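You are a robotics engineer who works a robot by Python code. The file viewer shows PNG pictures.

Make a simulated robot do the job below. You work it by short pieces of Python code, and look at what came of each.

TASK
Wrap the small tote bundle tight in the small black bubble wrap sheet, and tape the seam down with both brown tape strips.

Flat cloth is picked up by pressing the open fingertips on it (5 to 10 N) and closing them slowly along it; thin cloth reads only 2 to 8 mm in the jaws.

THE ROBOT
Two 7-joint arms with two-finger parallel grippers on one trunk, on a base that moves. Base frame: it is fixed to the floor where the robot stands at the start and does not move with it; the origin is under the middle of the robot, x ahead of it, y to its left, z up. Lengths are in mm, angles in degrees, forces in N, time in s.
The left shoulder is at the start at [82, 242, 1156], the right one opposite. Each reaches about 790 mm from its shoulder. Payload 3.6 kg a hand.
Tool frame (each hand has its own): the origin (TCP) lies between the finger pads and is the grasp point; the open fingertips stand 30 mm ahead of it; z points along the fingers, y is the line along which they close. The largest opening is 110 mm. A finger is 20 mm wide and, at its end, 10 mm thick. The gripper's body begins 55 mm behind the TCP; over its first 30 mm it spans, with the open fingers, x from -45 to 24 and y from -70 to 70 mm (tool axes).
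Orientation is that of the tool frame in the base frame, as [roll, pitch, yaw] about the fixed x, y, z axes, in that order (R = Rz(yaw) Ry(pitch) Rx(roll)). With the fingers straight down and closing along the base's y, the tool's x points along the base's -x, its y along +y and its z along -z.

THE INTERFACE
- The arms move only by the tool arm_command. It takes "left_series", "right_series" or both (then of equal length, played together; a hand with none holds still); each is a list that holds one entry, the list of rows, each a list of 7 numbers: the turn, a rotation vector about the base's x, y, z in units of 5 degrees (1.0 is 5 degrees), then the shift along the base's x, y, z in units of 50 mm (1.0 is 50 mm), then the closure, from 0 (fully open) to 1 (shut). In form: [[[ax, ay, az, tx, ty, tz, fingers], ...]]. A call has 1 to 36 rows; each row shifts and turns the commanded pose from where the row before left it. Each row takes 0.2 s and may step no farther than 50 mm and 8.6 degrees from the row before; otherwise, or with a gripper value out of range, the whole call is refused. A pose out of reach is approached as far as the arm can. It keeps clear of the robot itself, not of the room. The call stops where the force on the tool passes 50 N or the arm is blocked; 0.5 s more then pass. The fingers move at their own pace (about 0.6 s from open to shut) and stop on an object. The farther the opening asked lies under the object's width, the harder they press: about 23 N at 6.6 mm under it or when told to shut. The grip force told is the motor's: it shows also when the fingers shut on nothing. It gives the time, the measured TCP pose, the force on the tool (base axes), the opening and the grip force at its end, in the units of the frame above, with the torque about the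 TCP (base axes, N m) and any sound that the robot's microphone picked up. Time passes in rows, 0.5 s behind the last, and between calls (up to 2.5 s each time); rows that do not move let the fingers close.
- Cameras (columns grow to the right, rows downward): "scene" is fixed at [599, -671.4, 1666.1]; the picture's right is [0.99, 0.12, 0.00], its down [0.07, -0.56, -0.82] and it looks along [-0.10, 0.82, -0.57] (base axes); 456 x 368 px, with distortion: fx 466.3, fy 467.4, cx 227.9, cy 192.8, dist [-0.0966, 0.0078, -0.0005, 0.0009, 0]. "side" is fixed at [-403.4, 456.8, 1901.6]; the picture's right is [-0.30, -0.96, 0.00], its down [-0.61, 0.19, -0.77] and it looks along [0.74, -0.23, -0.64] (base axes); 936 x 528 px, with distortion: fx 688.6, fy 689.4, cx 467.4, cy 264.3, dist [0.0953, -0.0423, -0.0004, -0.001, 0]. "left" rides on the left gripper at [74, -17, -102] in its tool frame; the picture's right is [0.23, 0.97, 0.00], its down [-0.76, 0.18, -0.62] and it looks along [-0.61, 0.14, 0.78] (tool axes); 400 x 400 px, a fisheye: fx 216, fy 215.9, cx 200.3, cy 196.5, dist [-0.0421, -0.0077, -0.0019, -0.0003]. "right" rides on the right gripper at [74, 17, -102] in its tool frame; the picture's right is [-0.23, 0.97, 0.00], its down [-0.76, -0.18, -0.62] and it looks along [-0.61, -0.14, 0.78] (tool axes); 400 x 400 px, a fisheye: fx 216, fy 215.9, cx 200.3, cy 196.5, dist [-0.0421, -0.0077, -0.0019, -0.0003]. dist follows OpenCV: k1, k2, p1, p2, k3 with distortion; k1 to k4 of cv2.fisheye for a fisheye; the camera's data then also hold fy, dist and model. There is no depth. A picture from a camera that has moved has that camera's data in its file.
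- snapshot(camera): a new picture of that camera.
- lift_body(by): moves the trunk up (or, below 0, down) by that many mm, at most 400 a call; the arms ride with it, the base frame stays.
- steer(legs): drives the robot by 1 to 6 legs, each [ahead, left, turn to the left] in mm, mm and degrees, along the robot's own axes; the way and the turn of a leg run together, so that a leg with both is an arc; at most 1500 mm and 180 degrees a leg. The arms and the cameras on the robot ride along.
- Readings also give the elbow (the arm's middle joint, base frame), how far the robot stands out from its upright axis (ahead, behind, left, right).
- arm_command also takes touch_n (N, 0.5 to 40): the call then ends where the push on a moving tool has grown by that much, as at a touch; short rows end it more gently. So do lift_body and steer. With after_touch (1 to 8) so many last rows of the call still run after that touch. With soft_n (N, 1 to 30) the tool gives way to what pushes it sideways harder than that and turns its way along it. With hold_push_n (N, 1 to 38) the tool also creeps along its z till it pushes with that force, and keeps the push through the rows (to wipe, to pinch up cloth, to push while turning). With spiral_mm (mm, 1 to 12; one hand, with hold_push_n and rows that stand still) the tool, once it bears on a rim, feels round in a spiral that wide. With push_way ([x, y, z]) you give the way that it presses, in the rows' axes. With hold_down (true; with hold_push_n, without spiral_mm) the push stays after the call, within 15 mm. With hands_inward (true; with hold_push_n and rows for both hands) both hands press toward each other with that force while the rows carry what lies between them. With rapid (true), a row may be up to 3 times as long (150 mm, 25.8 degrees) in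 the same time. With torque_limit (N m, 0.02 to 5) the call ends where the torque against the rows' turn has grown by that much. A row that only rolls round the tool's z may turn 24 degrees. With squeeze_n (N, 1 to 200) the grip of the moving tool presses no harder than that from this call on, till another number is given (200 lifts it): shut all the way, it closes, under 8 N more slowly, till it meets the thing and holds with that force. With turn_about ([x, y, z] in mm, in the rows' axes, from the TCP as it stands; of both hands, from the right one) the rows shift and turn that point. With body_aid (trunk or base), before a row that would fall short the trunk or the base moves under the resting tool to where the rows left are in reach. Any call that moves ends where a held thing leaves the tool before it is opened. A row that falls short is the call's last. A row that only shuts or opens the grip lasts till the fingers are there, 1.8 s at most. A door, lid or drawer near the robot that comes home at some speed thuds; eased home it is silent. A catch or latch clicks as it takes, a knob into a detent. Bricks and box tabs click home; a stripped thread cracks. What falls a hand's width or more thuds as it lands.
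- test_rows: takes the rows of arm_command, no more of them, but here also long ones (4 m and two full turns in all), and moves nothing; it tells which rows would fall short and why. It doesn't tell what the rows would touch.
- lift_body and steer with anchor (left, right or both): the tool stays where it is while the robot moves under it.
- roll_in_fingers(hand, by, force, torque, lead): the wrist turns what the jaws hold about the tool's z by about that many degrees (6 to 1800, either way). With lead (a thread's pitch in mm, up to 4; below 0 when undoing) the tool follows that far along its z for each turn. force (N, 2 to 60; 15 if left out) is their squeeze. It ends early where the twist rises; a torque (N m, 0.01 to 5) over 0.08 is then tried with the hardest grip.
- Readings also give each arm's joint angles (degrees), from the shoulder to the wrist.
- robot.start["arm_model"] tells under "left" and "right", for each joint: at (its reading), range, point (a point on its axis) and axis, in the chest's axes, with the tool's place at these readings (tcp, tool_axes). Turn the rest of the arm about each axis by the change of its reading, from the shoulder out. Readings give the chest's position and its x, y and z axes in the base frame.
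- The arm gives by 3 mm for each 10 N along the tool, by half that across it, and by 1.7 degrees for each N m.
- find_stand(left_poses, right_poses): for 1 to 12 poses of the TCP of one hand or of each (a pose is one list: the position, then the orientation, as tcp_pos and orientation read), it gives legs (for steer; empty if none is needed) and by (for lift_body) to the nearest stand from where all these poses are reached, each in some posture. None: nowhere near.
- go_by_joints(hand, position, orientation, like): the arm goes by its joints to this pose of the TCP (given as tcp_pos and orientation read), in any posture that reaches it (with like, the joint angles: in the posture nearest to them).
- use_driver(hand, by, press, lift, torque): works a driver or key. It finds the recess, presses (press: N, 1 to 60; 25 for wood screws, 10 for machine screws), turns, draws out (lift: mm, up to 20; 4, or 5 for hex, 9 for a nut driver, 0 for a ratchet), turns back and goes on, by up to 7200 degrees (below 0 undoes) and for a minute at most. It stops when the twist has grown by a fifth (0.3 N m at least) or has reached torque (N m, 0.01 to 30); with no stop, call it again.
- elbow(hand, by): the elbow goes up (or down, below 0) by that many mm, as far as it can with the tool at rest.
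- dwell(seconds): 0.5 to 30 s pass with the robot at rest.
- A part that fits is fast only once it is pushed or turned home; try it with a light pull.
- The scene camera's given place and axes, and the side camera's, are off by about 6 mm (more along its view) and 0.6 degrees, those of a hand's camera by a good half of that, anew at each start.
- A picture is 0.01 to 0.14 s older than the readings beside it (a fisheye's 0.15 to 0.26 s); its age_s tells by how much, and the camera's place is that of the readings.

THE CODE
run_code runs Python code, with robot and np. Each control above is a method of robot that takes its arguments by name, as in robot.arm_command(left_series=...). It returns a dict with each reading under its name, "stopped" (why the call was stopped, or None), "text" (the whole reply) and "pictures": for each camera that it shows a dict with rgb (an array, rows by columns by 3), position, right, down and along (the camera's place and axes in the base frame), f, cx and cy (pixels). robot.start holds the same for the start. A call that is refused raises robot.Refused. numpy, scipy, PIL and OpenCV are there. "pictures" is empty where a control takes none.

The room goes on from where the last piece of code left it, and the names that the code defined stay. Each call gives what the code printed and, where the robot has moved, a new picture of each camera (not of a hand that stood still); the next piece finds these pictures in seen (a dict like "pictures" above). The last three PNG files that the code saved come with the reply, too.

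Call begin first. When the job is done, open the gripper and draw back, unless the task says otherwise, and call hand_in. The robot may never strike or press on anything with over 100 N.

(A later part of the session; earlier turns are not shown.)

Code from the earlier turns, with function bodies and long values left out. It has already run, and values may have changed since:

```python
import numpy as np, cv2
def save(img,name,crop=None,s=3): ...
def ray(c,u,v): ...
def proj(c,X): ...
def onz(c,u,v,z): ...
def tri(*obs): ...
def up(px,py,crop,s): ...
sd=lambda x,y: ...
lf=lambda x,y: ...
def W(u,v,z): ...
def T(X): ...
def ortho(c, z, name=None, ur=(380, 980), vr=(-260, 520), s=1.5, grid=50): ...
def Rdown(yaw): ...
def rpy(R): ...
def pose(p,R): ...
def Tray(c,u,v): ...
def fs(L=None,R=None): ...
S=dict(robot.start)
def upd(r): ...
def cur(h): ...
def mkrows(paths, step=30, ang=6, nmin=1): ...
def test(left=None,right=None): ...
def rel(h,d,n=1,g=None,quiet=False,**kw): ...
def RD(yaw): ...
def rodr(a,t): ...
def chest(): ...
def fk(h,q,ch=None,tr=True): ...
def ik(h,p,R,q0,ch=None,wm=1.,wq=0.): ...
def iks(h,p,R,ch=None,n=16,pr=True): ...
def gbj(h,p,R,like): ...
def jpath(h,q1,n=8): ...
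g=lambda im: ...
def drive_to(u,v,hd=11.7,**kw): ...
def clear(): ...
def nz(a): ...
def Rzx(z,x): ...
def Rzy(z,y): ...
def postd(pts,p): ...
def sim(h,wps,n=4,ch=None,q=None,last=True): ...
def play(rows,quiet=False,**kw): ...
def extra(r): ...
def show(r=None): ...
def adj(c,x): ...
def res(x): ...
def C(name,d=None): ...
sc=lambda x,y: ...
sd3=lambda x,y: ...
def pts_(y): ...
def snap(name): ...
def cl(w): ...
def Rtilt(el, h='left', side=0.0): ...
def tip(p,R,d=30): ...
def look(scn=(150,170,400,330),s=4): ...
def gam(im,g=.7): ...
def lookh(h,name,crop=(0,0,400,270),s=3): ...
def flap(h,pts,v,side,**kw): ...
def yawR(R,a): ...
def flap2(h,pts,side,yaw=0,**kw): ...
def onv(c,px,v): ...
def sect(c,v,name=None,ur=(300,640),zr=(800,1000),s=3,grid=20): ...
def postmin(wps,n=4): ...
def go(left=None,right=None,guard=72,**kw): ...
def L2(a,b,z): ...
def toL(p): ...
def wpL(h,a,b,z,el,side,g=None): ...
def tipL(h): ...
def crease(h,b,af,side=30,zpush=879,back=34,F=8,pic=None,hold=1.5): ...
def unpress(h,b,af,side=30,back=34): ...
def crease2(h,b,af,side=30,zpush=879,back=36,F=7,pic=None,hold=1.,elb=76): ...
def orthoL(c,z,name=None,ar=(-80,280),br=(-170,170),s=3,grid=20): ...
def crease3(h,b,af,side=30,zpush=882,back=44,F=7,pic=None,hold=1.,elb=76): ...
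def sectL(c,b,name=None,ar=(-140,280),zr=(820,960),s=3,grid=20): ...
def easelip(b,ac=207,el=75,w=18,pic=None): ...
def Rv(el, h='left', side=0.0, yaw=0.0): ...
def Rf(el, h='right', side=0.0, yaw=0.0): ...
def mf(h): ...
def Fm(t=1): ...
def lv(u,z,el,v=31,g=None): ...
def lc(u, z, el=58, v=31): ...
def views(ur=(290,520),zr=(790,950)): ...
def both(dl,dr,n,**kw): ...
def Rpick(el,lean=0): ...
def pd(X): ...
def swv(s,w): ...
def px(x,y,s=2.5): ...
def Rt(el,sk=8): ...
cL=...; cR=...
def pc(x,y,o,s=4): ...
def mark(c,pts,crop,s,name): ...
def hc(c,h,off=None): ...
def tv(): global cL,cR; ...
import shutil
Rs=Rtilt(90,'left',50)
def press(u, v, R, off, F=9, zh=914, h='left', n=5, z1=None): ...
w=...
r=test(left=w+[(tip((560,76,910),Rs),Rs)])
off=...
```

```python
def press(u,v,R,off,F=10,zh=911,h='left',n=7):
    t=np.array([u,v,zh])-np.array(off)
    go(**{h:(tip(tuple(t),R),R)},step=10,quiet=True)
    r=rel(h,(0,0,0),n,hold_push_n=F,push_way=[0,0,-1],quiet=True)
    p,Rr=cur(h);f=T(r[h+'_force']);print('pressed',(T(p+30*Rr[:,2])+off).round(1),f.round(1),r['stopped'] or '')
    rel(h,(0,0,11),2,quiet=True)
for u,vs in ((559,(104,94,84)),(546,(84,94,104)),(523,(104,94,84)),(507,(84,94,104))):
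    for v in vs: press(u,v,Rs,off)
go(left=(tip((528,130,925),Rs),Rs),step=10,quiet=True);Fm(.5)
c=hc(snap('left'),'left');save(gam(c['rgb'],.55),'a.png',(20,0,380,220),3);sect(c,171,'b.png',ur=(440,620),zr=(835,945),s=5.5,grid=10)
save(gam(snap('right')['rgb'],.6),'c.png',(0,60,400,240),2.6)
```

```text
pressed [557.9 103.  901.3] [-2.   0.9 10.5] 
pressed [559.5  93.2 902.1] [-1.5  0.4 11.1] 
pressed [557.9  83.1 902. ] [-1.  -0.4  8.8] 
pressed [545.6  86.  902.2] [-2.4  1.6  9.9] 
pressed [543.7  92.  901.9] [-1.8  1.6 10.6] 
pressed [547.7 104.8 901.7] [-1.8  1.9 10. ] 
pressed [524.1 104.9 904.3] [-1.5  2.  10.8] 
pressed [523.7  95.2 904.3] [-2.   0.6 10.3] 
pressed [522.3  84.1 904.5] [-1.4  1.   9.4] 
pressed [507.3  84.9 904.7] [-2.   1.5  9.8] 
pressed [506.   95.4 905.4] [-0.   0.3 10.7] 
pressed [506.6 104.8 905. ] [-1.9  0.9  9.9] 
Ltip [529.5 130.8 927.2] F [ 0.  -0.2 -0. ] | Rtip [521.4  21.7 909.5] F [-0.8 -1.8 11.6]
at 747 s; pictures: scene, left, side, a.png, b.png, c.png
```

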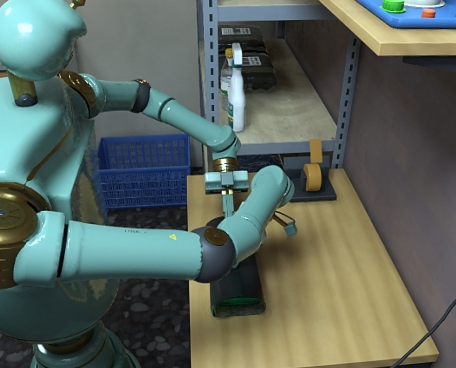

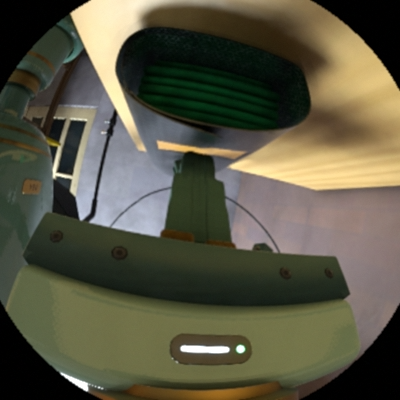

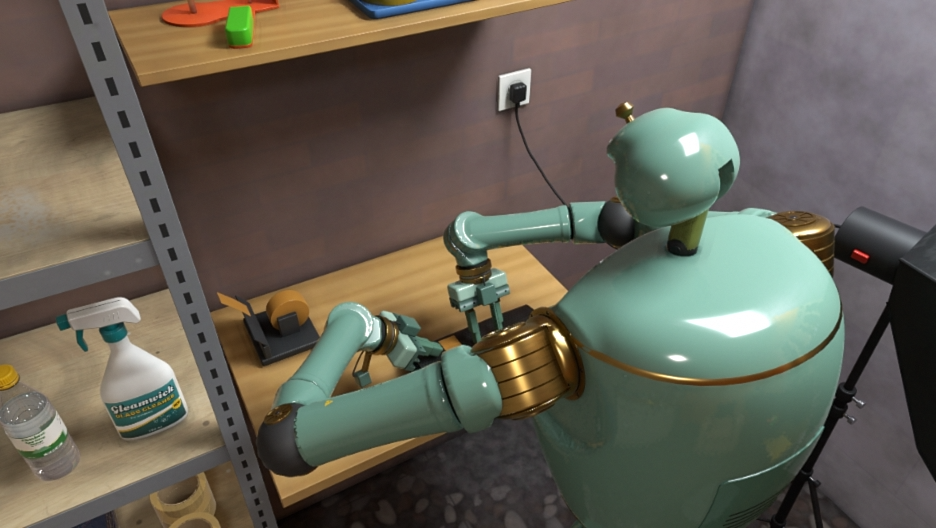

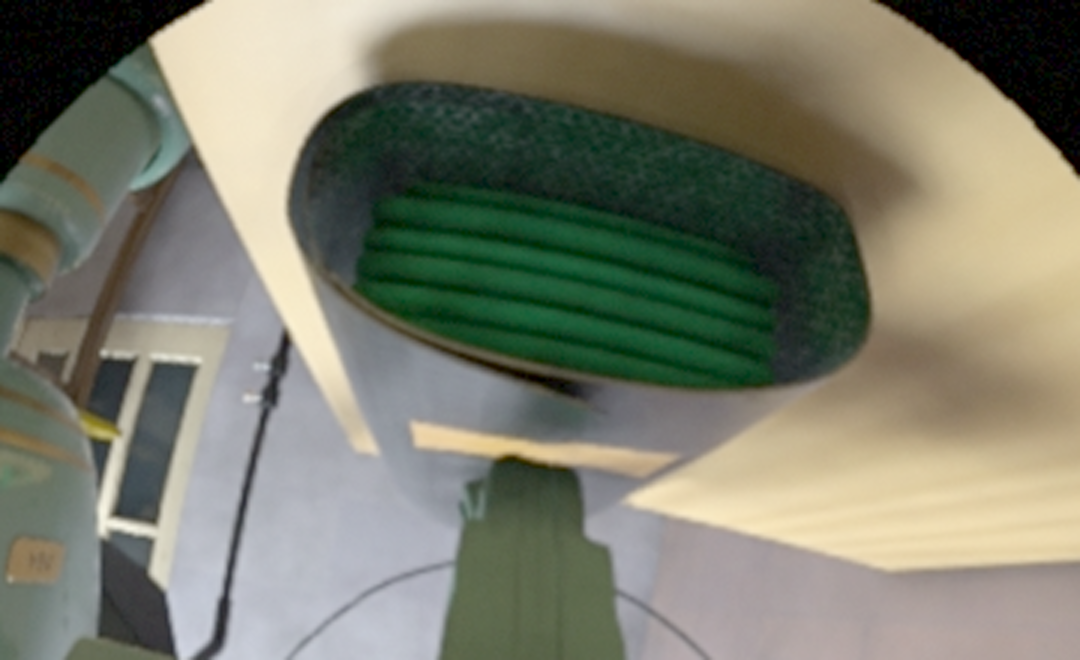

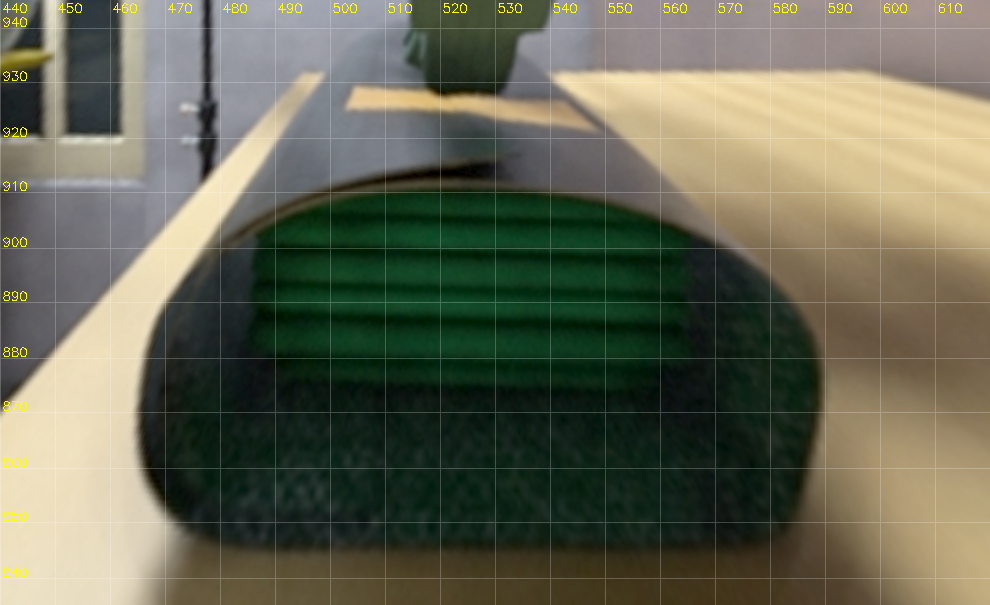

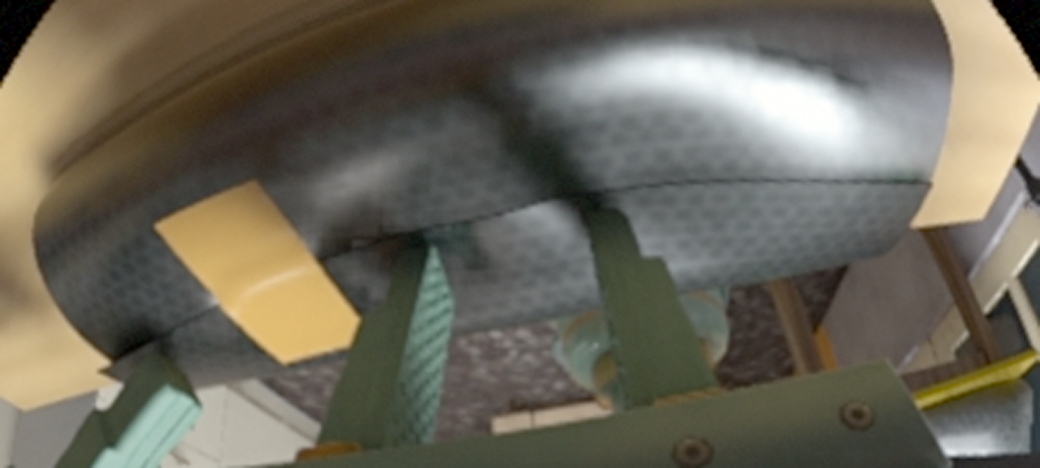

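```python
R1=Rtilt(78,'left',25)
w=[(tip((580,190,965),R1),R1),(tip((675,265,1015),Rpick(72)),Rpick(72),cl(40))]
sim('left',w);r=test(left=w)
if 'every row' in r['text']:
    go(left=w,step=15,ang=6,quiet=True);clear();print(T(S['left_elbow']))
    r=drive_to(245,-78,anchor='right');Fm(.5);clear()
    Rk=Rpick(82,6)
    w=[(tip((815,340,1020),Rpick(78)),Rpick(78)),(tip((822,430,1010),Rk),Rk),(tip((821,462,992),Rk),Rk),(tip((825,459,963),Rk),Rk)]
    sim('left',w);test(left=w)
```

```text
l [574. 203. 992.] err 0.0 margin 33 post 141 elb [ 309.  460. 1163.] wrist [ 538.  283. 1160.] [ 56  62 -60 111 106 -78 -30]
l [ 666.  265. 1044.] err 0.0 margin 39 post 126 elb [ 370.  427. 1191.] wrist [ 607.  265. 1224.] [  74   53  -66   97   98 -101 -109]
every row is in reach
 post dist (axis) 125.0
 right min v -287.0
[ 370.8  432.7 1194.1]
L [ 790.7  234.8 1042.1] z [ 0.31  0.01 -0.95] y [ 0.   -1.   -0.01] F [ 1.2 -0.7  0.4] w 40.1 gf 0.0 elb [ 494.  399. 1197.] q [  75   53  -68   97   98 -100 -109]
R [533.7  21.8 936.9] z [-0.41 -0.   -0.91] y [ 0. -1.  0.] F [-1.1 -1.5 11.5] w 39.8 gf 0.3 elb [ 581. -264. 1132.] q [  72   -4  -92   84  125 -107  -58]
base [248.4 -79.    0. ] 11.6 chest [ 279.4  -77.7 1258.6]
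Ltip [ 799.5  235.  1013.6] F [-0.2  0.2  0.1] | Rtip [521.3  21.9 909.5] F [-0.7 -1.9 12. ]
 post dist (axis) 104.0
 right min v -319.0
l [ 809.  340. 1049.] err 0.0 margin 44 post 96 elb [ 489.  406. 1202.] wrist [ 769.  340. 1235.] [  76   55  -63   78  106 -105 -128]
l [ 818.  433. 1040.] err 0.0 margin 20 post 99 elb [ 513.  382. 1193.] wrist [ 792.  453. 1227.] [  74   48  -45   47  104 -113 -152]
l [ 817.  465. 1022.] err 0.0 margin 9 post 116 elb [ 526.  368. 1193.] wrist [ 790.  485. 1209.] [  74   44  -36   34   94 -111 -163]
l [821. 462. 992.] err 0.0 margin 4 post 127 elb [ 534.  357. 1186.] wrist [ 794.  482. 1180.] [  73   41  -35   29   89 -106 -168]
every row is in reach
at 756 s; pictures: scene, left, side
```

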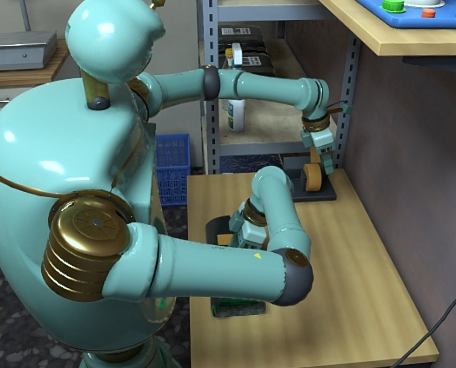

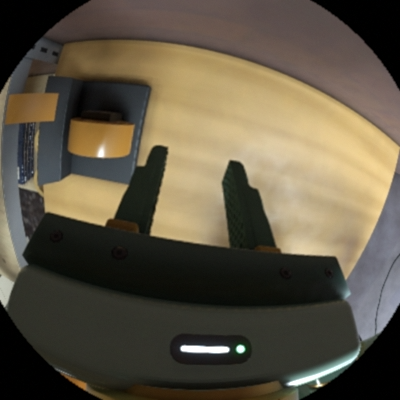

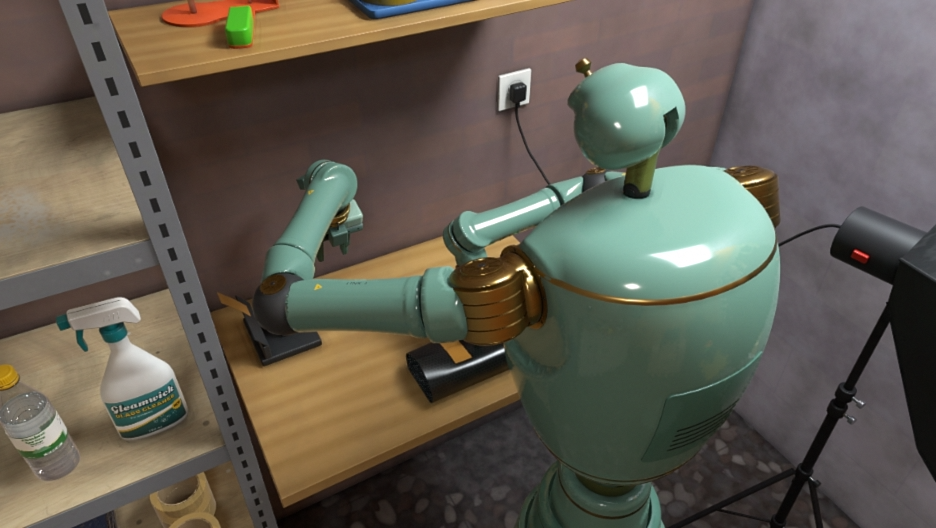

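```python
Rk=Rpick(79,3)
w=[(tip((812,340,1020),Rpick(77)),Rpick(77)),(tip((818,430,1008),Rk),Rk),(tip((818,461,992),Rk),Rk)]
r=test(left=w+[(tip((824,459,962),Rk),Rk)])
if 'every row' in r['text']:
    go(left=w[0],step=15,quiet=True);clear()
    go(left=w[1:],step=10,quiet=True);clear();Fm(.5)
    c3=lookh('left','a.png',(0,0,400,300),2.5)
    go(left=(tip((824,459,962),Rk),Rk),step=5,quiet=True);clear();Fm(.5)
    c3=lookh('left','b.png',(100,80,300,260),5);look((270,90,380,200),9);shutil.copy('a.png','c.png')
```

```text
every row is in reach
 post dist (axis) 92.0
 right min v -319.0
 post dist (axis) 92.0
 right min v -319.0
Ltip [818.2 460.6 993. ] F [-0.2 -0.3  0.1] | Rtip [521.3  21.9 909.5] F [-0.8 -1.9 11.6]
 post dist (axis) 103.0
 right min v -319.0
Ltip [823.  459.2 960.7] F [-0.2  0.1 -0.3] | Rtip [521.3  21.9 909.5] F [-1.1 -2.  11.7]
at 764 s; pictures: scene, left, side, b.png, a.png, c.png
```

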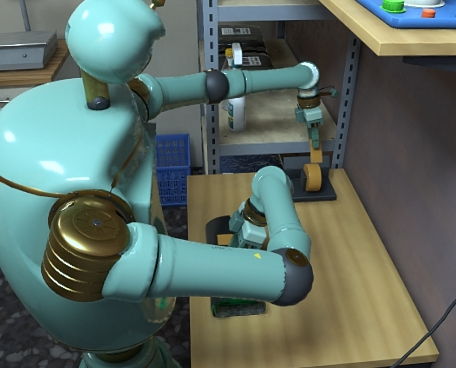

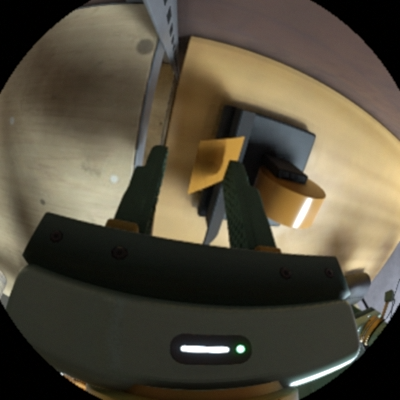

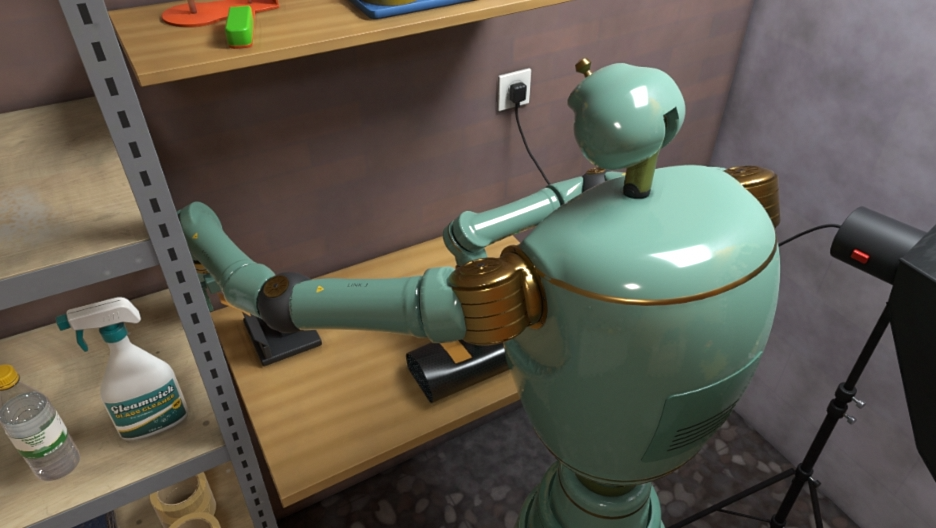

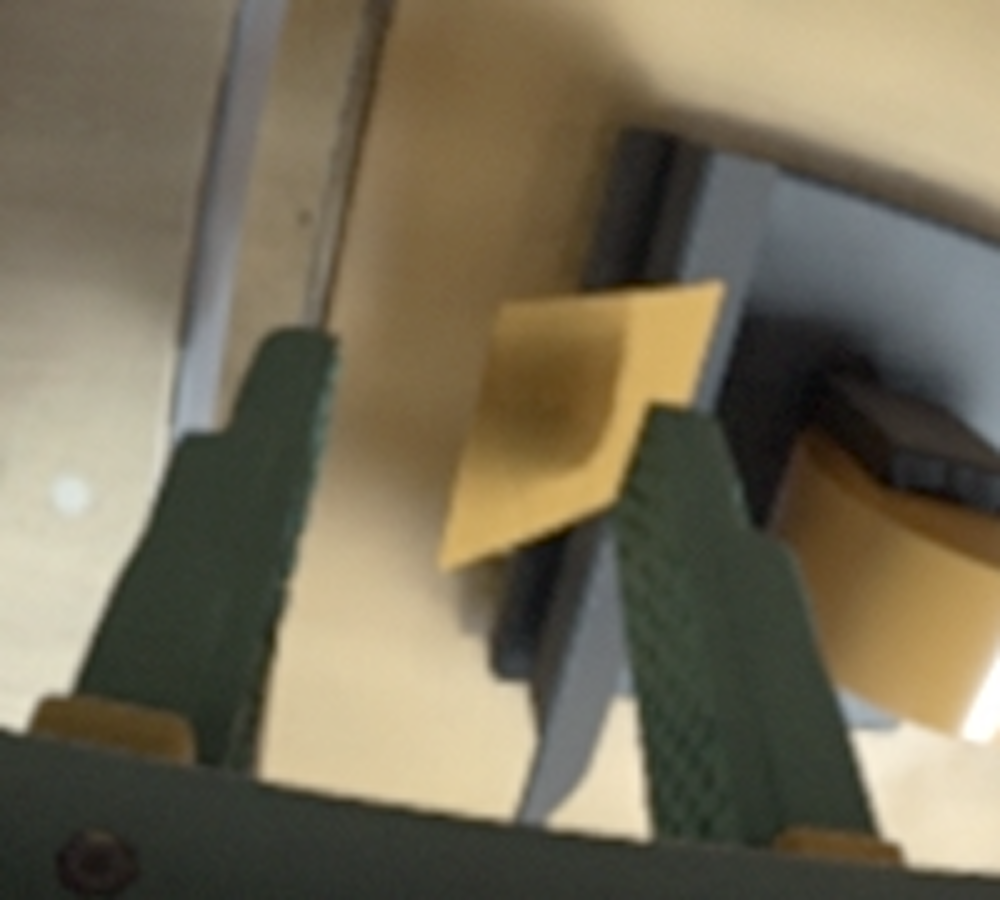

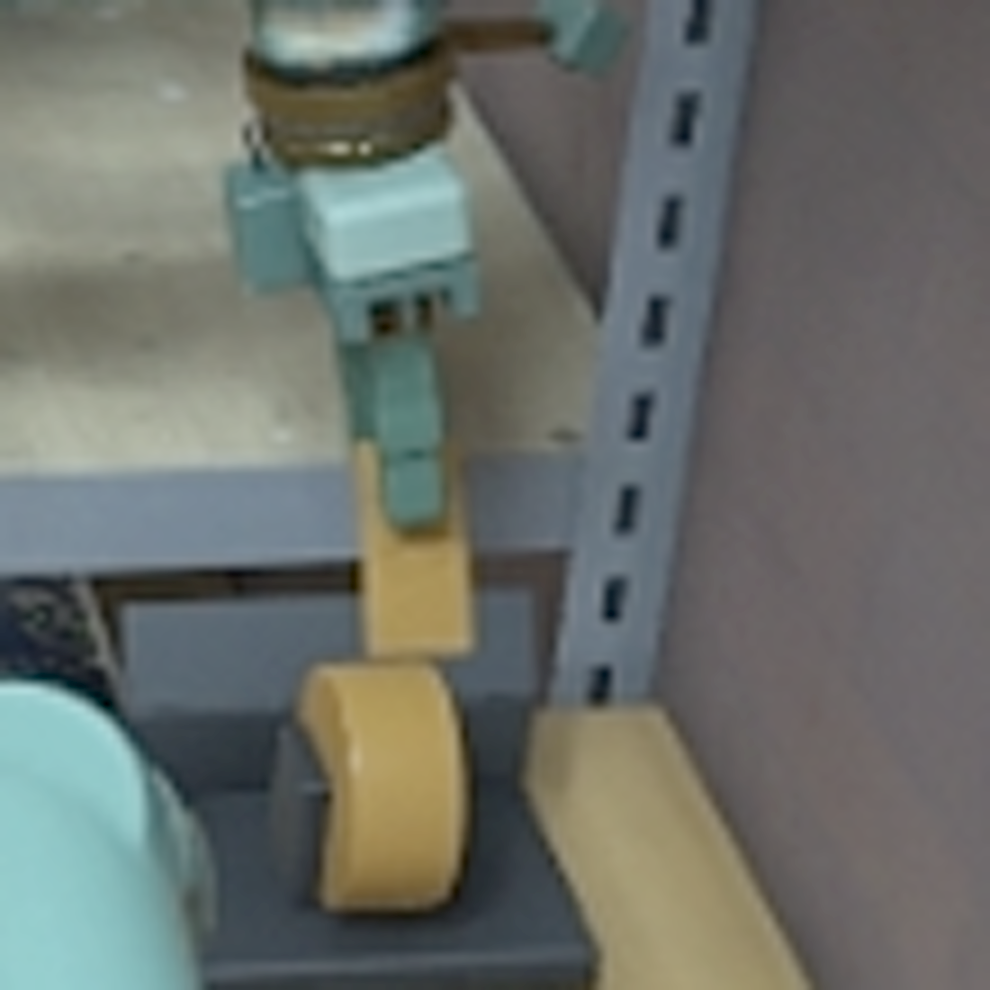

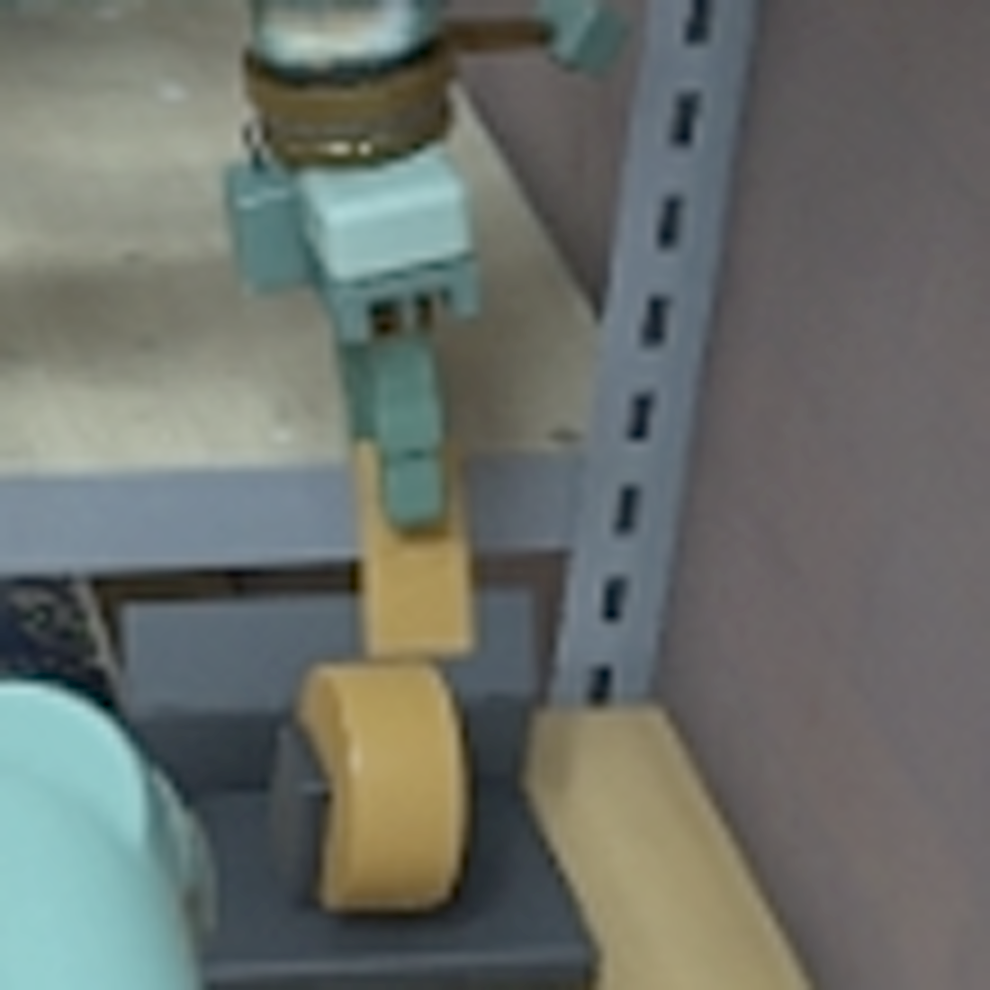

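```python
go(left=(tip((823.5,456,961),Rk),Rk),step=3,quiet=True)
rel('left',(0,0,0),3,g=cl(16),quiet=True)
rel('left',(0,0,0),4,g=1,quiet=True);Fm(.5);print(S['left_grip_width'])
if S['left_grip_width']>0.8:
    for v,z in ((447,965),(437,970),(427,973),(420,979),(416,989),(412,998),(408,1010),(402,1028)):
        r=go(left=(tip((823.5,v,z),Rk),Rk),step=2.5,quiet=True);Fm(.5)
        if np.linalg.norm(S['left_mean force'])>12 or r['stopped']: break
print(S['left_grip_width'])
c4=lookh('left','b.png',(100,60,300,240),5);look((270,90,380,200),9)
```

```text
Ltip [824.5 455.6 961.7] F [-0.1 -0.7 -0.5] | Rtip [521.3  21.9 909.5] F [-0.5 -1.6 11.8]
1.8
Ltip [822.9 447.8 964.6] F [ 0.5  0.3 -0.1] | Rtip [521.3  21.9 909.5] F [-1.2 -2.1 11.8]
Ltip [823.4 436.6 970.2] F [0.4 0.2 0.1] | Rtip [521.3  21.9 909.5] F [-0.4 -1.9 11.7]
Ltip [824.3 425.7 974.1] F [0.6 0.  0.3] | Rtip [521.3  21.9 909.5] F [-0.9 -1.8 11.9]
Ltip [822.1 420.7 977.1] F [ 1.  -0.2 -3.6] | Rtip [521.1  22.5 907.8] F [-1.1 -2.2 10.6]
Ltip [825.2 416.1 989.7] F [-0.2 -0.2 -2. ] | Rtip [521.   22.6 907.8] F [-1.2 -2.4 12.2]
Ltip [823.9 411.8 997.8] F [-0.6 -0.3 -0.1] | Rtip [521.   22.6 907.8] F [-1.1 -2.8 11.6]
Ltip [ 821.9  408.2 1010.4] F [ 0.1 -0.3  0.1] | Rtip [521.   22.6 907.8] F [-1.  -2.5 11.4]
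Ltip [ 823.1  402.5 1028.3] F [-0.1 -0.2  0.1] | Rtip [521.   22.6 907.8] F [-1.  -2.7 11.2]
1.8
at 783 s; pictures: scene, left, side, b.png, a.png
```

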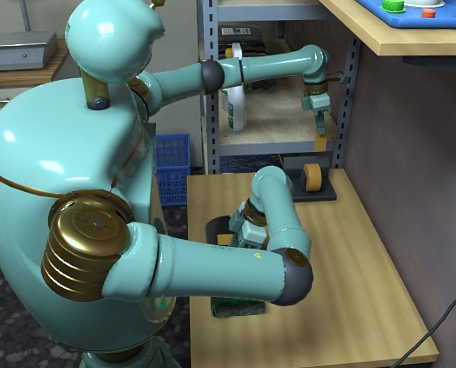

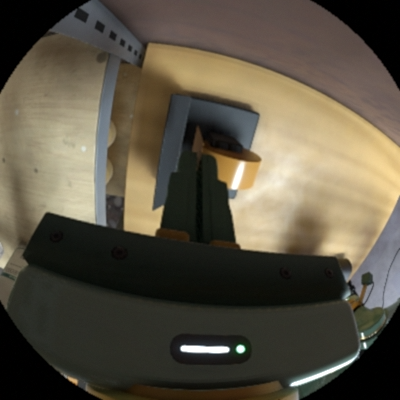

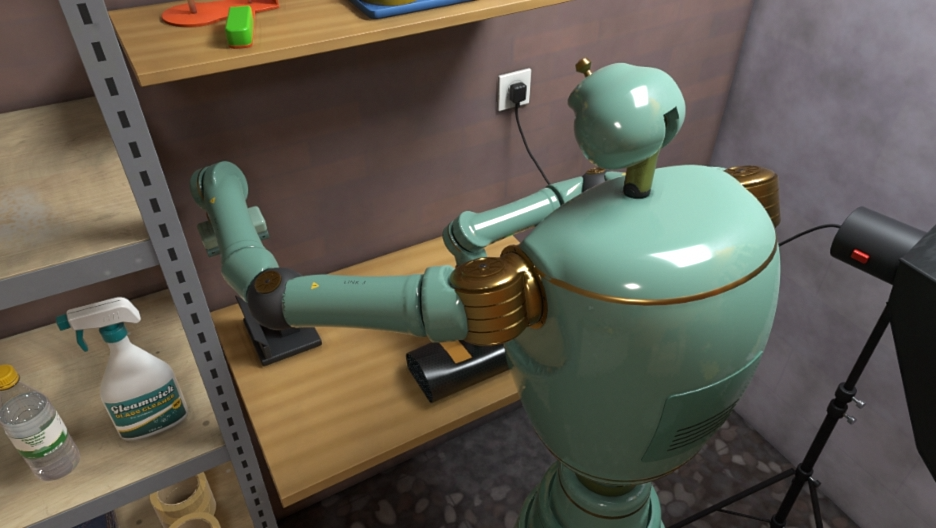

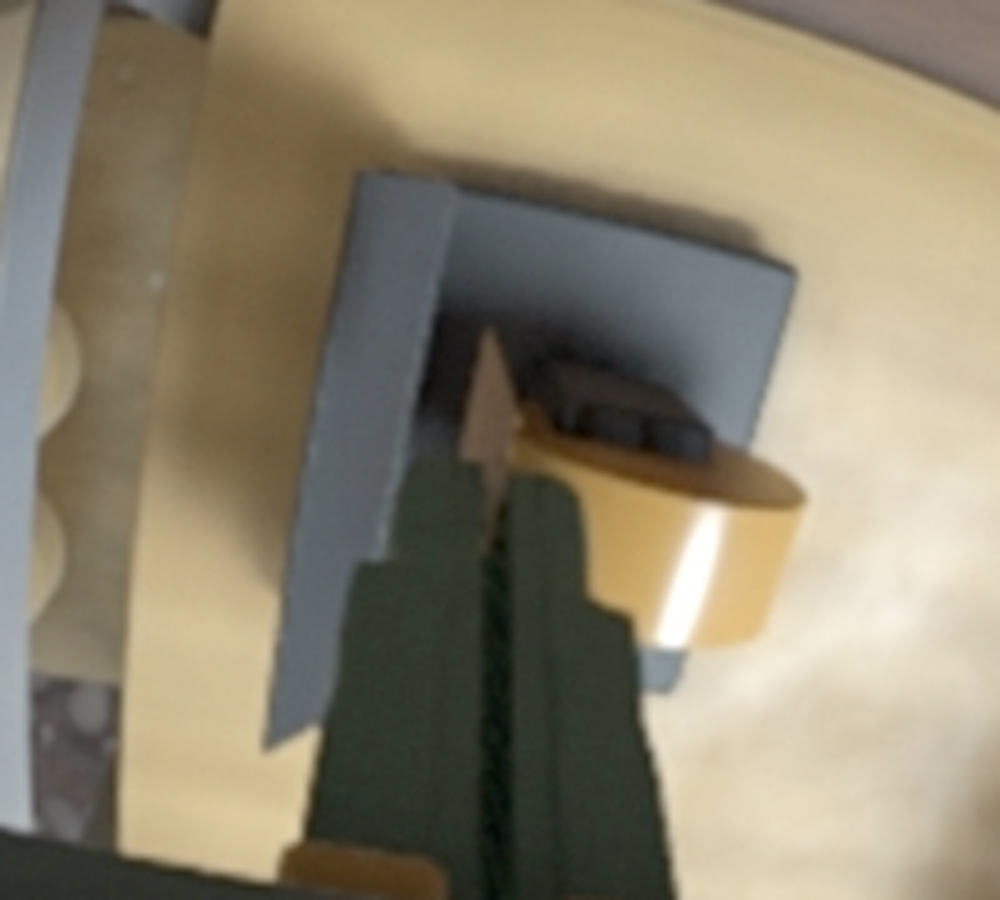

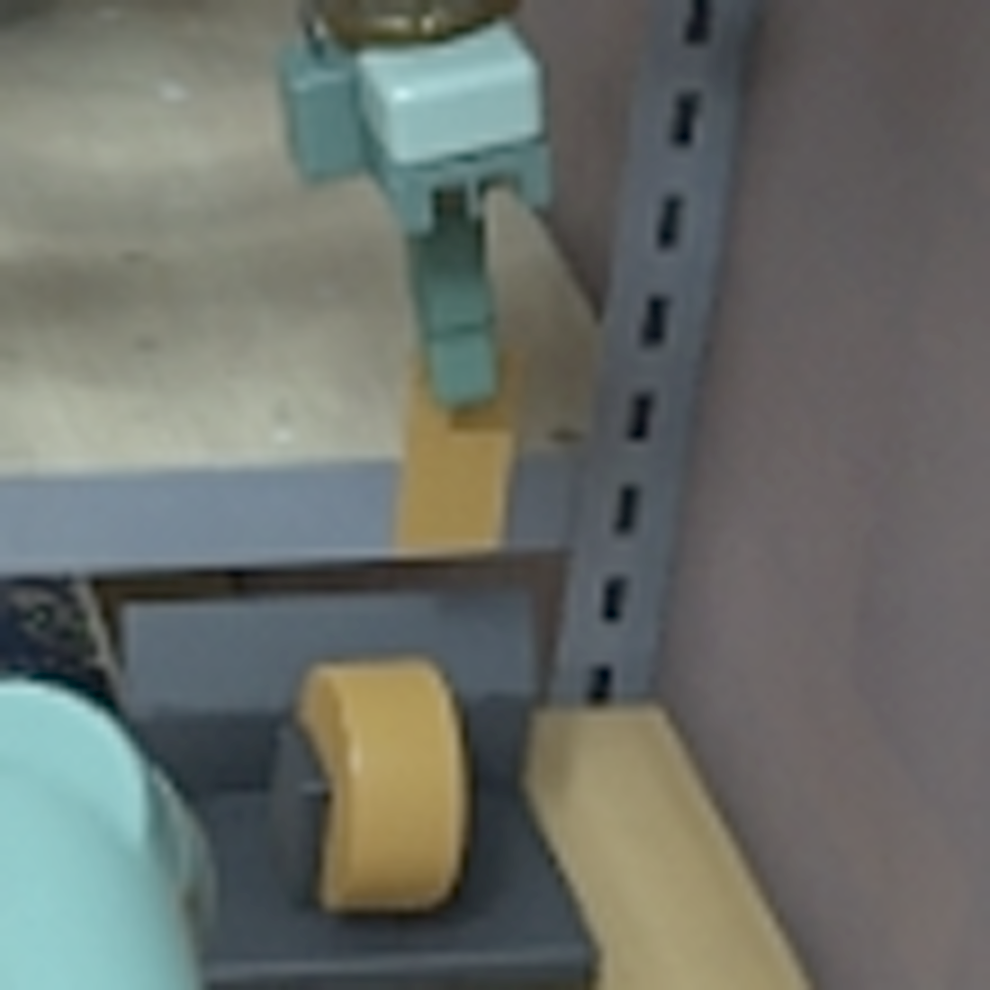

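```python
go(left=[(tip((818,330,1032),Rpick(77)),Rpick(77)),(tip((797,220,1028),Rpick(72)),Rpick(72))],step=15,quiet=True);clear()
r=drive_to(118,-45,anchor='right');Fm(.5);clear()
Ra=Rtilt(58,'left',0)
w=[(tip((580,190,1005),Ra),Ra)]
r=test(left=w)
if 'every row' in r['text']:
    go(left=w,step=15,ang=6,quiet=True);clear()
    r=drive_to(72,14,anchor='right');Fm(.5);clear()
    w=[(tip((470,130,1000),Rt(60,11)),Rt(60,11)),(tip((470,-45,1000),Rt(60,11)),Rt(60,11)),(tip((500,-45,975),Rt(42,11)),Rt(42,11)),(tip((522,-40,962),Rt(30,11)),Rt(30,11)),(tip((508,-35,915),Rt(29,11)),Rt(29,11)),(tip((490,-35,921),Rt(29,11)),Rt(29,11))]
    sim('left',w);test(left=w)
```

```text
post dist (axis) 109.0
 right min v -320.0
L [ 659.2  250.7 1056.7] z [ 0.31 -0.01 -0.95] y [ 0.   -1.    0.01] F [-0.3 -0.5 -0.6] w 1.8 gf 22.9 elb [ 374.  429. 1202.] q [  78   52  -70   98  100 -102 -105]
R [535.7  21.5 936.1] z [-0.41  0.   -0.91] y [ 0. -1. -0.] F [-2.7  0.4 11.9] w 39.6 gf 0.2 elb [ 459. -220. 1151.] q [  75   -7  -86   55  130 -117  -78]
base [118.2 -46.1   0. ] 11.9 chest [ 149.6  -44.7 1257.8]
Ltip [ 668.4  250.8 1028. ] F [ 0.2  0.2 -0.1] | Rtip [523.3  21.7 908.7] F [-2.5 -0.7 11.7]
 post dist (axis) 127.0
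 right min v -286.0
every row is in reach
 post dist (axis) 156.0
 right min v -286.0
L [ 517.6  252.  1032.1] z [ 0.53 -0.   -0.85] y [0.85 0.   0.53] F [-0.1  0.  -0.6] w 1.8 gf 23.5 elb [ 288.  510. 1179.] q [  68   59  -72  131   76 -100   10]
R [535.5  22.7 936.4] z [-0.41  0.   -0.91] y [-0. -1. -0.] F [ 0.2 -0.9 11.6] w 39.5 gf 0.3 elb [ 419. -185. 1154.] q [  76   -2  -83   50  131 -121  -86]
base [69.7 14.1  0. ] 11.7 chest [ 101.8   15.5 1257.6]
Ltip [ 533.9  251.6 1006.4] F [ 0.1  0.2 -0. ] | Rtip [523.5  22.7 909. ] F [-1.3 -1.4 11.4]
 post dist (axis) 171.0
 right min v -226.0
l [ 455.  124. 1026.] err 0.0 margin 10 post 129 elb [ 414.  365. 1253.] wrist [ 362.   88. 1187.] [  96   25 -106  131   97 -121   62]
l [ 455.  -51. 1026.] err 0.0 margin 15 post 196 elb [ 426.  186. 1258.] wrist [ 362.  -87. 1187.] [  97   -8 -104  101  106 -120   64]
l [478. -51. 995.] err 0.0 margin 13 post 324 elb [ 419.  179. 1203.] wrist [ 340.  -87. 1120.] [  87  -10 -109  100   89 -133   77]
l [496. -46. 977.] err 0.0 margin 14 post 319 elb [ 397.  196. 1121.] wrist [ 335.  -82. 1070.] [  71   -6 -105   97   69 -146   75]
l [482. -41. 929.] err 0.0 margin 18 post 319 elb [280. 208. 991.] wrist [ 319.  -77. 1020.] [  35   -4  -81   93   12 -127   33]
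l [464. -41. 935.] err 0.0 margin 17 post 372 elb [223. 196. 967.] wrist [ 301.  -77. 1026.] [  23   -6  -72   96   -6 -119   18]
every row is in reach
at 796 s; pictures: scene, left, side
```

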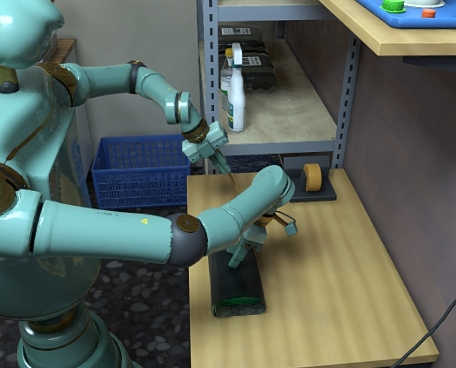

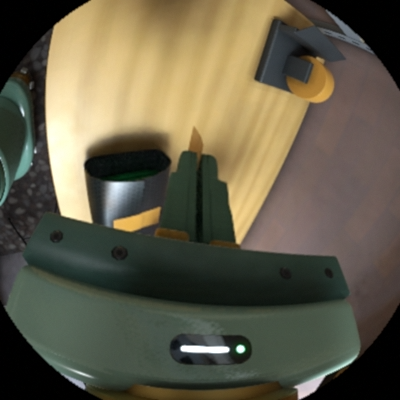

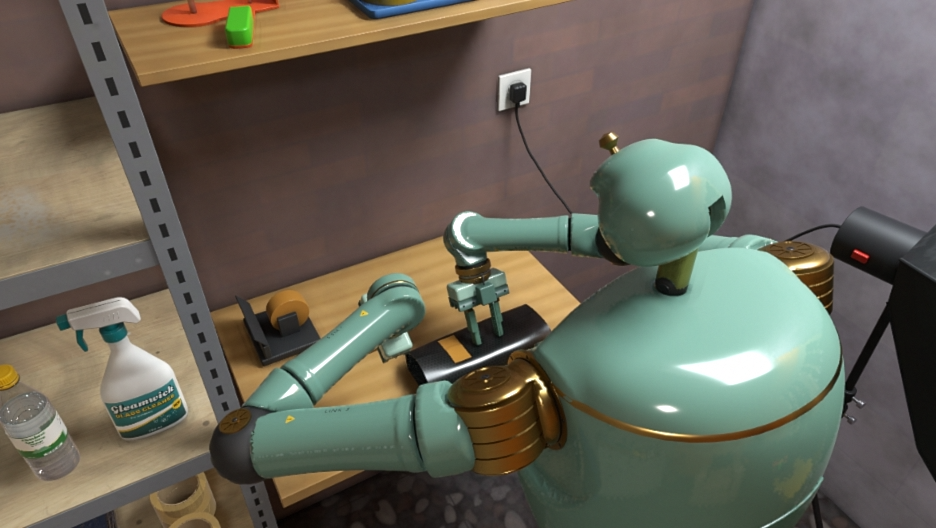

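```python
r=upd(robot.elbow(hand='right',by=45));Fm(.5);print(T(S['right_elbow']))
def segd(P,a,b):
    t=np.clip((P-a)@(b-a)/((b-a)@(b-a)),0,1);return np.linalg.norm(P-a-t[:,None]*(b-a),axis=1)
def boxpts(p,R):
    L=[(x,y,z) for x in(-24,24) for y in(-70,-35,0,35,70) for z in(-55,-85,-105)]+[(-45,y,z) for y in(-22,22) for z in(-55,-85,-105)]+[(74+a,b,-102+c) for a in(-15,15) for b in(-32,32) for c in(-15,15)]
    L+=[(45*np.cos(t),45*np.sin(t),z) for t in np.linspace(0,6.28,10) for z in(-125,-160,-190,-225)]
    return p+np.array(L)@R.T
def cross(w):
    pr,Rr,pts=fk('right',S['right_joint angles']);pr,Rr=cur('right');B=boxpts(pr,Rr)
    for x in w:
        P=boxpts(np.array(x[0]),x[1])
        print(T(x[0]+30*x[1][:,2]).round(),'forearm',(segd(P,pts[3],pts[5]).min()-45).round(),'upper',(segd(P,pts[1],pts[3]).min()-55).round(),'hand',np.linalg.norm(P[:,None]-B[None],axis=2).min().round())
w=[(tip((490,190,995),Rt(50,11)),Rt(50,11)),(tip((468,110,978),Rt(46,11)),Rt(46,11)),(tip((468,-46,978),Rt(46,11)),Rt(46,11)),(tip((492,-45,968),Rt(36,11)),Rt(36,11)),(tip((520,-40,960),Rt(30,11)),Rt(30,11))]
w2=[(tip((508,-35,915),Rt(29,11)),Rt(29,11)),(tip((492,-35,921),Rt(29,11)),Rt(29,11))]
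cross(w+w2);sim('left',w);test(left=w+w2)
```

```text
Ltip [ 533.9  251.6 1006.4] F [-0. -0.  0.] | Rtip [523.5  22.7 908.9] F [-0.9 -1.2 11.3]
[ 429.7 -181.1 1195.8]
[490. 190. 995.] forearm 131.0 upper 238.0 hand 104.0
[468. 110. 978.] forearm 105.0 upper 169.0 hand 85.0
[468. -46. 978.] forearm 35.0 upper 29.0 hand 98.0
[492. -45. 968.] forearm 49.0 upper 55.0 hand 88.0
[520. -40. 960.] forearm 53.0 upper 75.0 hand 69.0
[508. -35. 915.] forearm 100.0 upper 119.0 hand 61.0
[492. -35. 921.] forearm 103.0 upper 118.0 hand 76.0
l [ 471.  184. 1018.] err 0.0 margin 6 post 132 elb [ 370.  435. 1190.] wrist [ 351.  148. 1160.] [  82   40  -99  138   79 -130   57]
l [448. 104. 999.] err 0.0 margin 7 post 133 elb [ 428.  313. 1241.] wrist [ 318.   68. 1133.] [  95   15 -117  132   87 -130   84]
l [448. -52. 999.] err 0.0 margin 11 post 240 elb [ 419.  168. 1224.] wrist [ 318.  -88. 1133.] [  91  -12 -110  104   97 -132   81]
l [468. -51. 985.] err 0.0 margin 11 post 339 elb [ 414.  170. 1187.] wrist [ 317.  -87. 1095.] [  84  -11 -112  101   88 -141   86]
l [494. -46. 975.] err 0.0 margin 12 post 319 elb [ 394.  197. 1114.] wrist [ 333.  -82. 1068.] [  69   -6 -104   97   67 -147   75]
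every row is in reach
at 798 s; pictures: scene, side
```

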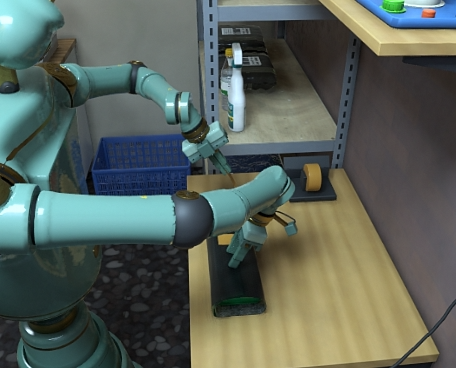

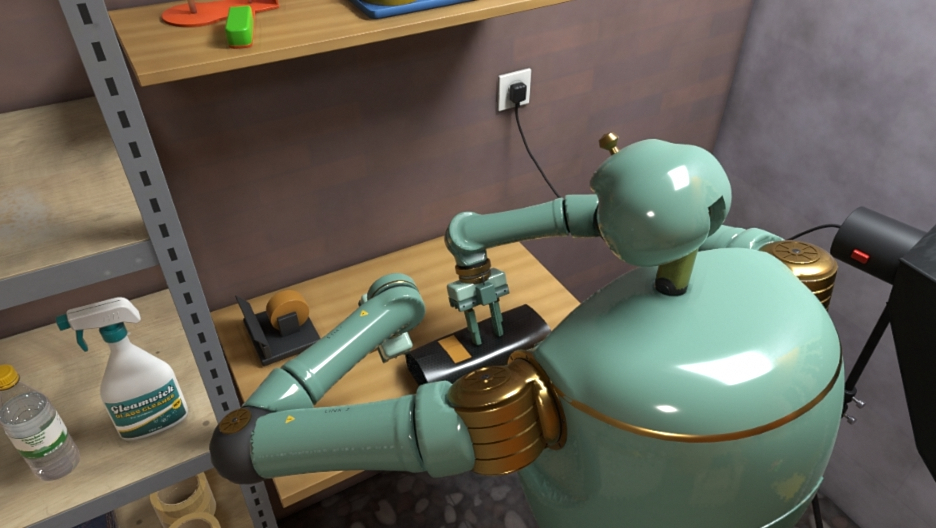

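```python
r=go(left=w[:2],step=12,ang=4,quiet=True);clear()
if not r['stopped']: r=go(left=w[2],step=10,quiet=True);Fm(.5)
if not r['stopped']: r=go(left=w[3:],step=6,ang=3,quiet=True);Fm(.5)
def tv():
    global cL,cR
    cL=snap('left');cR=snap('right')
    save(gam(cL['rgb'],.6),'b.png',(70,50,280,220),5);save(gam(cR['rgb'],.6),'c.png',(150,40,400,220),4)
tv()
```

```text
post dist (axis) 178.0
 right min v -227.0
Ltip [466.8 -44.5 977.8] F [-0.1  0.2 -0. ] | Rtip [523.4  22.7 908.9] F [-0.4 -1.4 11.6]
Ltip [520.6 -41.9 961. ] F [-0.2 -0.4 -0.2] | Rtip [523.4  22.7 908.9] F [-0.8 -1.  11.5]
at 810 s; pictures: scene, left, side, b.png, c.png
```

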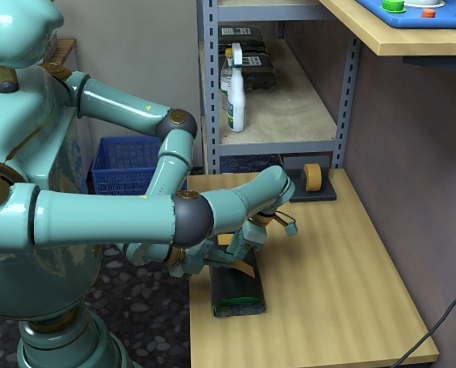

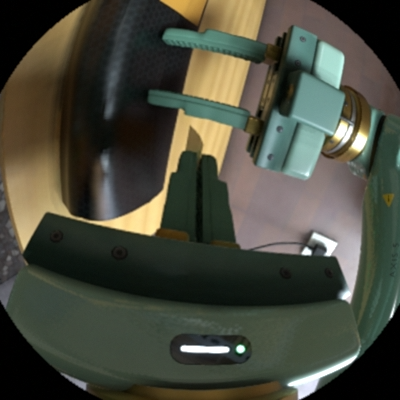

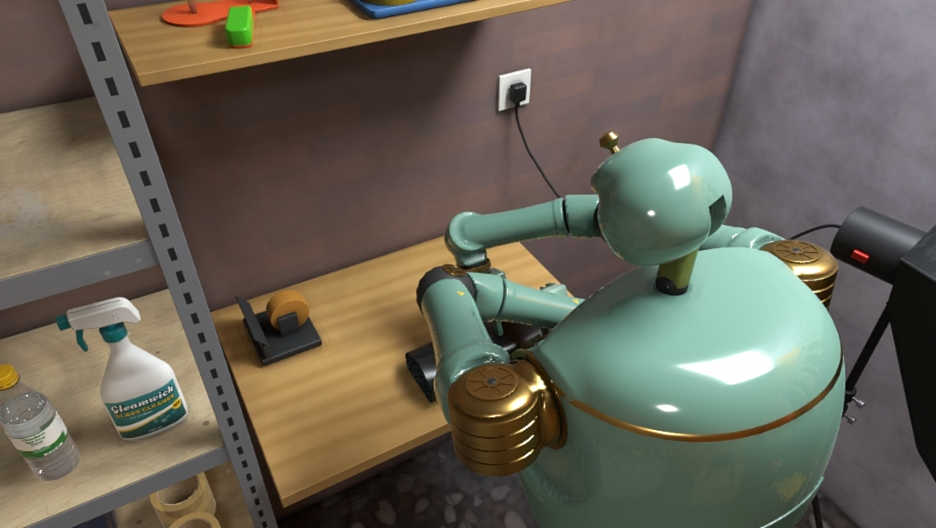

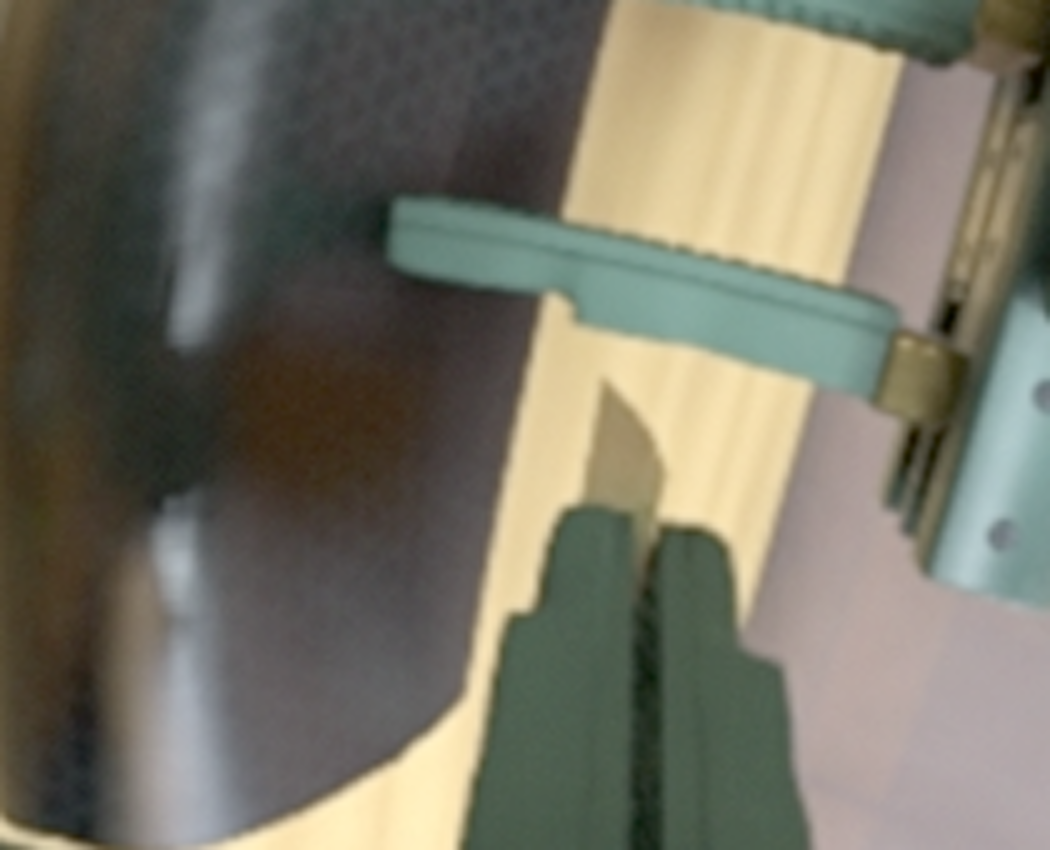

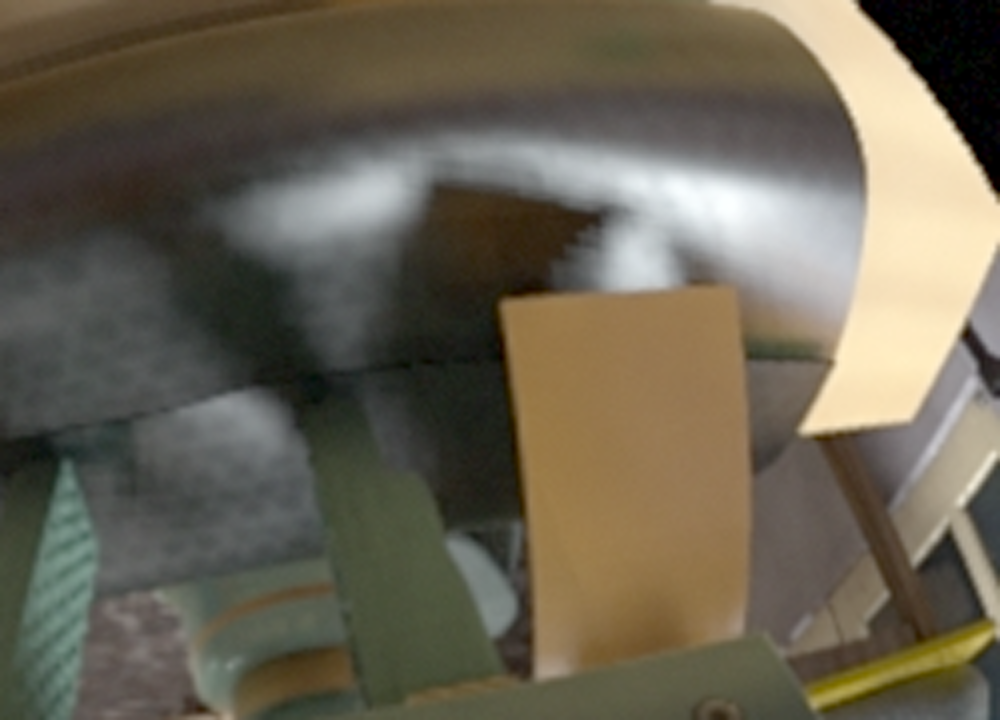

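```python
L_,R_c=hc(cL,'left'),hc(cR,'right')
X,e=tri((L_,*pc(604,377,(70,50),5)),(R_c,*pc(501,299,(150,40))));print('strip left corner',T(X).round(1),e);zc=X[2]
print('strip right corner',T(onz(R_c,*pc(738,285,(150,40)),zc)).round(1))
p,R=cur('left');print('tips',T(p+30*R[:,2]).round(1))
for z in (903,906,909): print(z,T(onz(R_c,*pc(280,383,(150,40)),z)).round(1),T(onz(R_c,*pc(490,358,(150,40)),z)).round(1),T(onz(R_c,*pc(760,357,(150,40)),z)).round(1))
```

```text
strip left corner [567.5 -25.  924.2] [0.6, 0.6]
strip right corner [566.6 -60.4 924.2]
tips [520.6 -41.9 961. ]
903 [536.6   4.6 903. ] [534.2 -31.2 903. ] [526.2 -90.  903. ]
906 [539.8   4.6 906. ] [537.4 -30.1 906. ] [529.7 -87.  906. ]
909 [543.    4.6 909. ] [540.7 -29.  909. ] [533.2 -84.1 909. ]
at 810 s; pictures: none, as the robot has not moved
```

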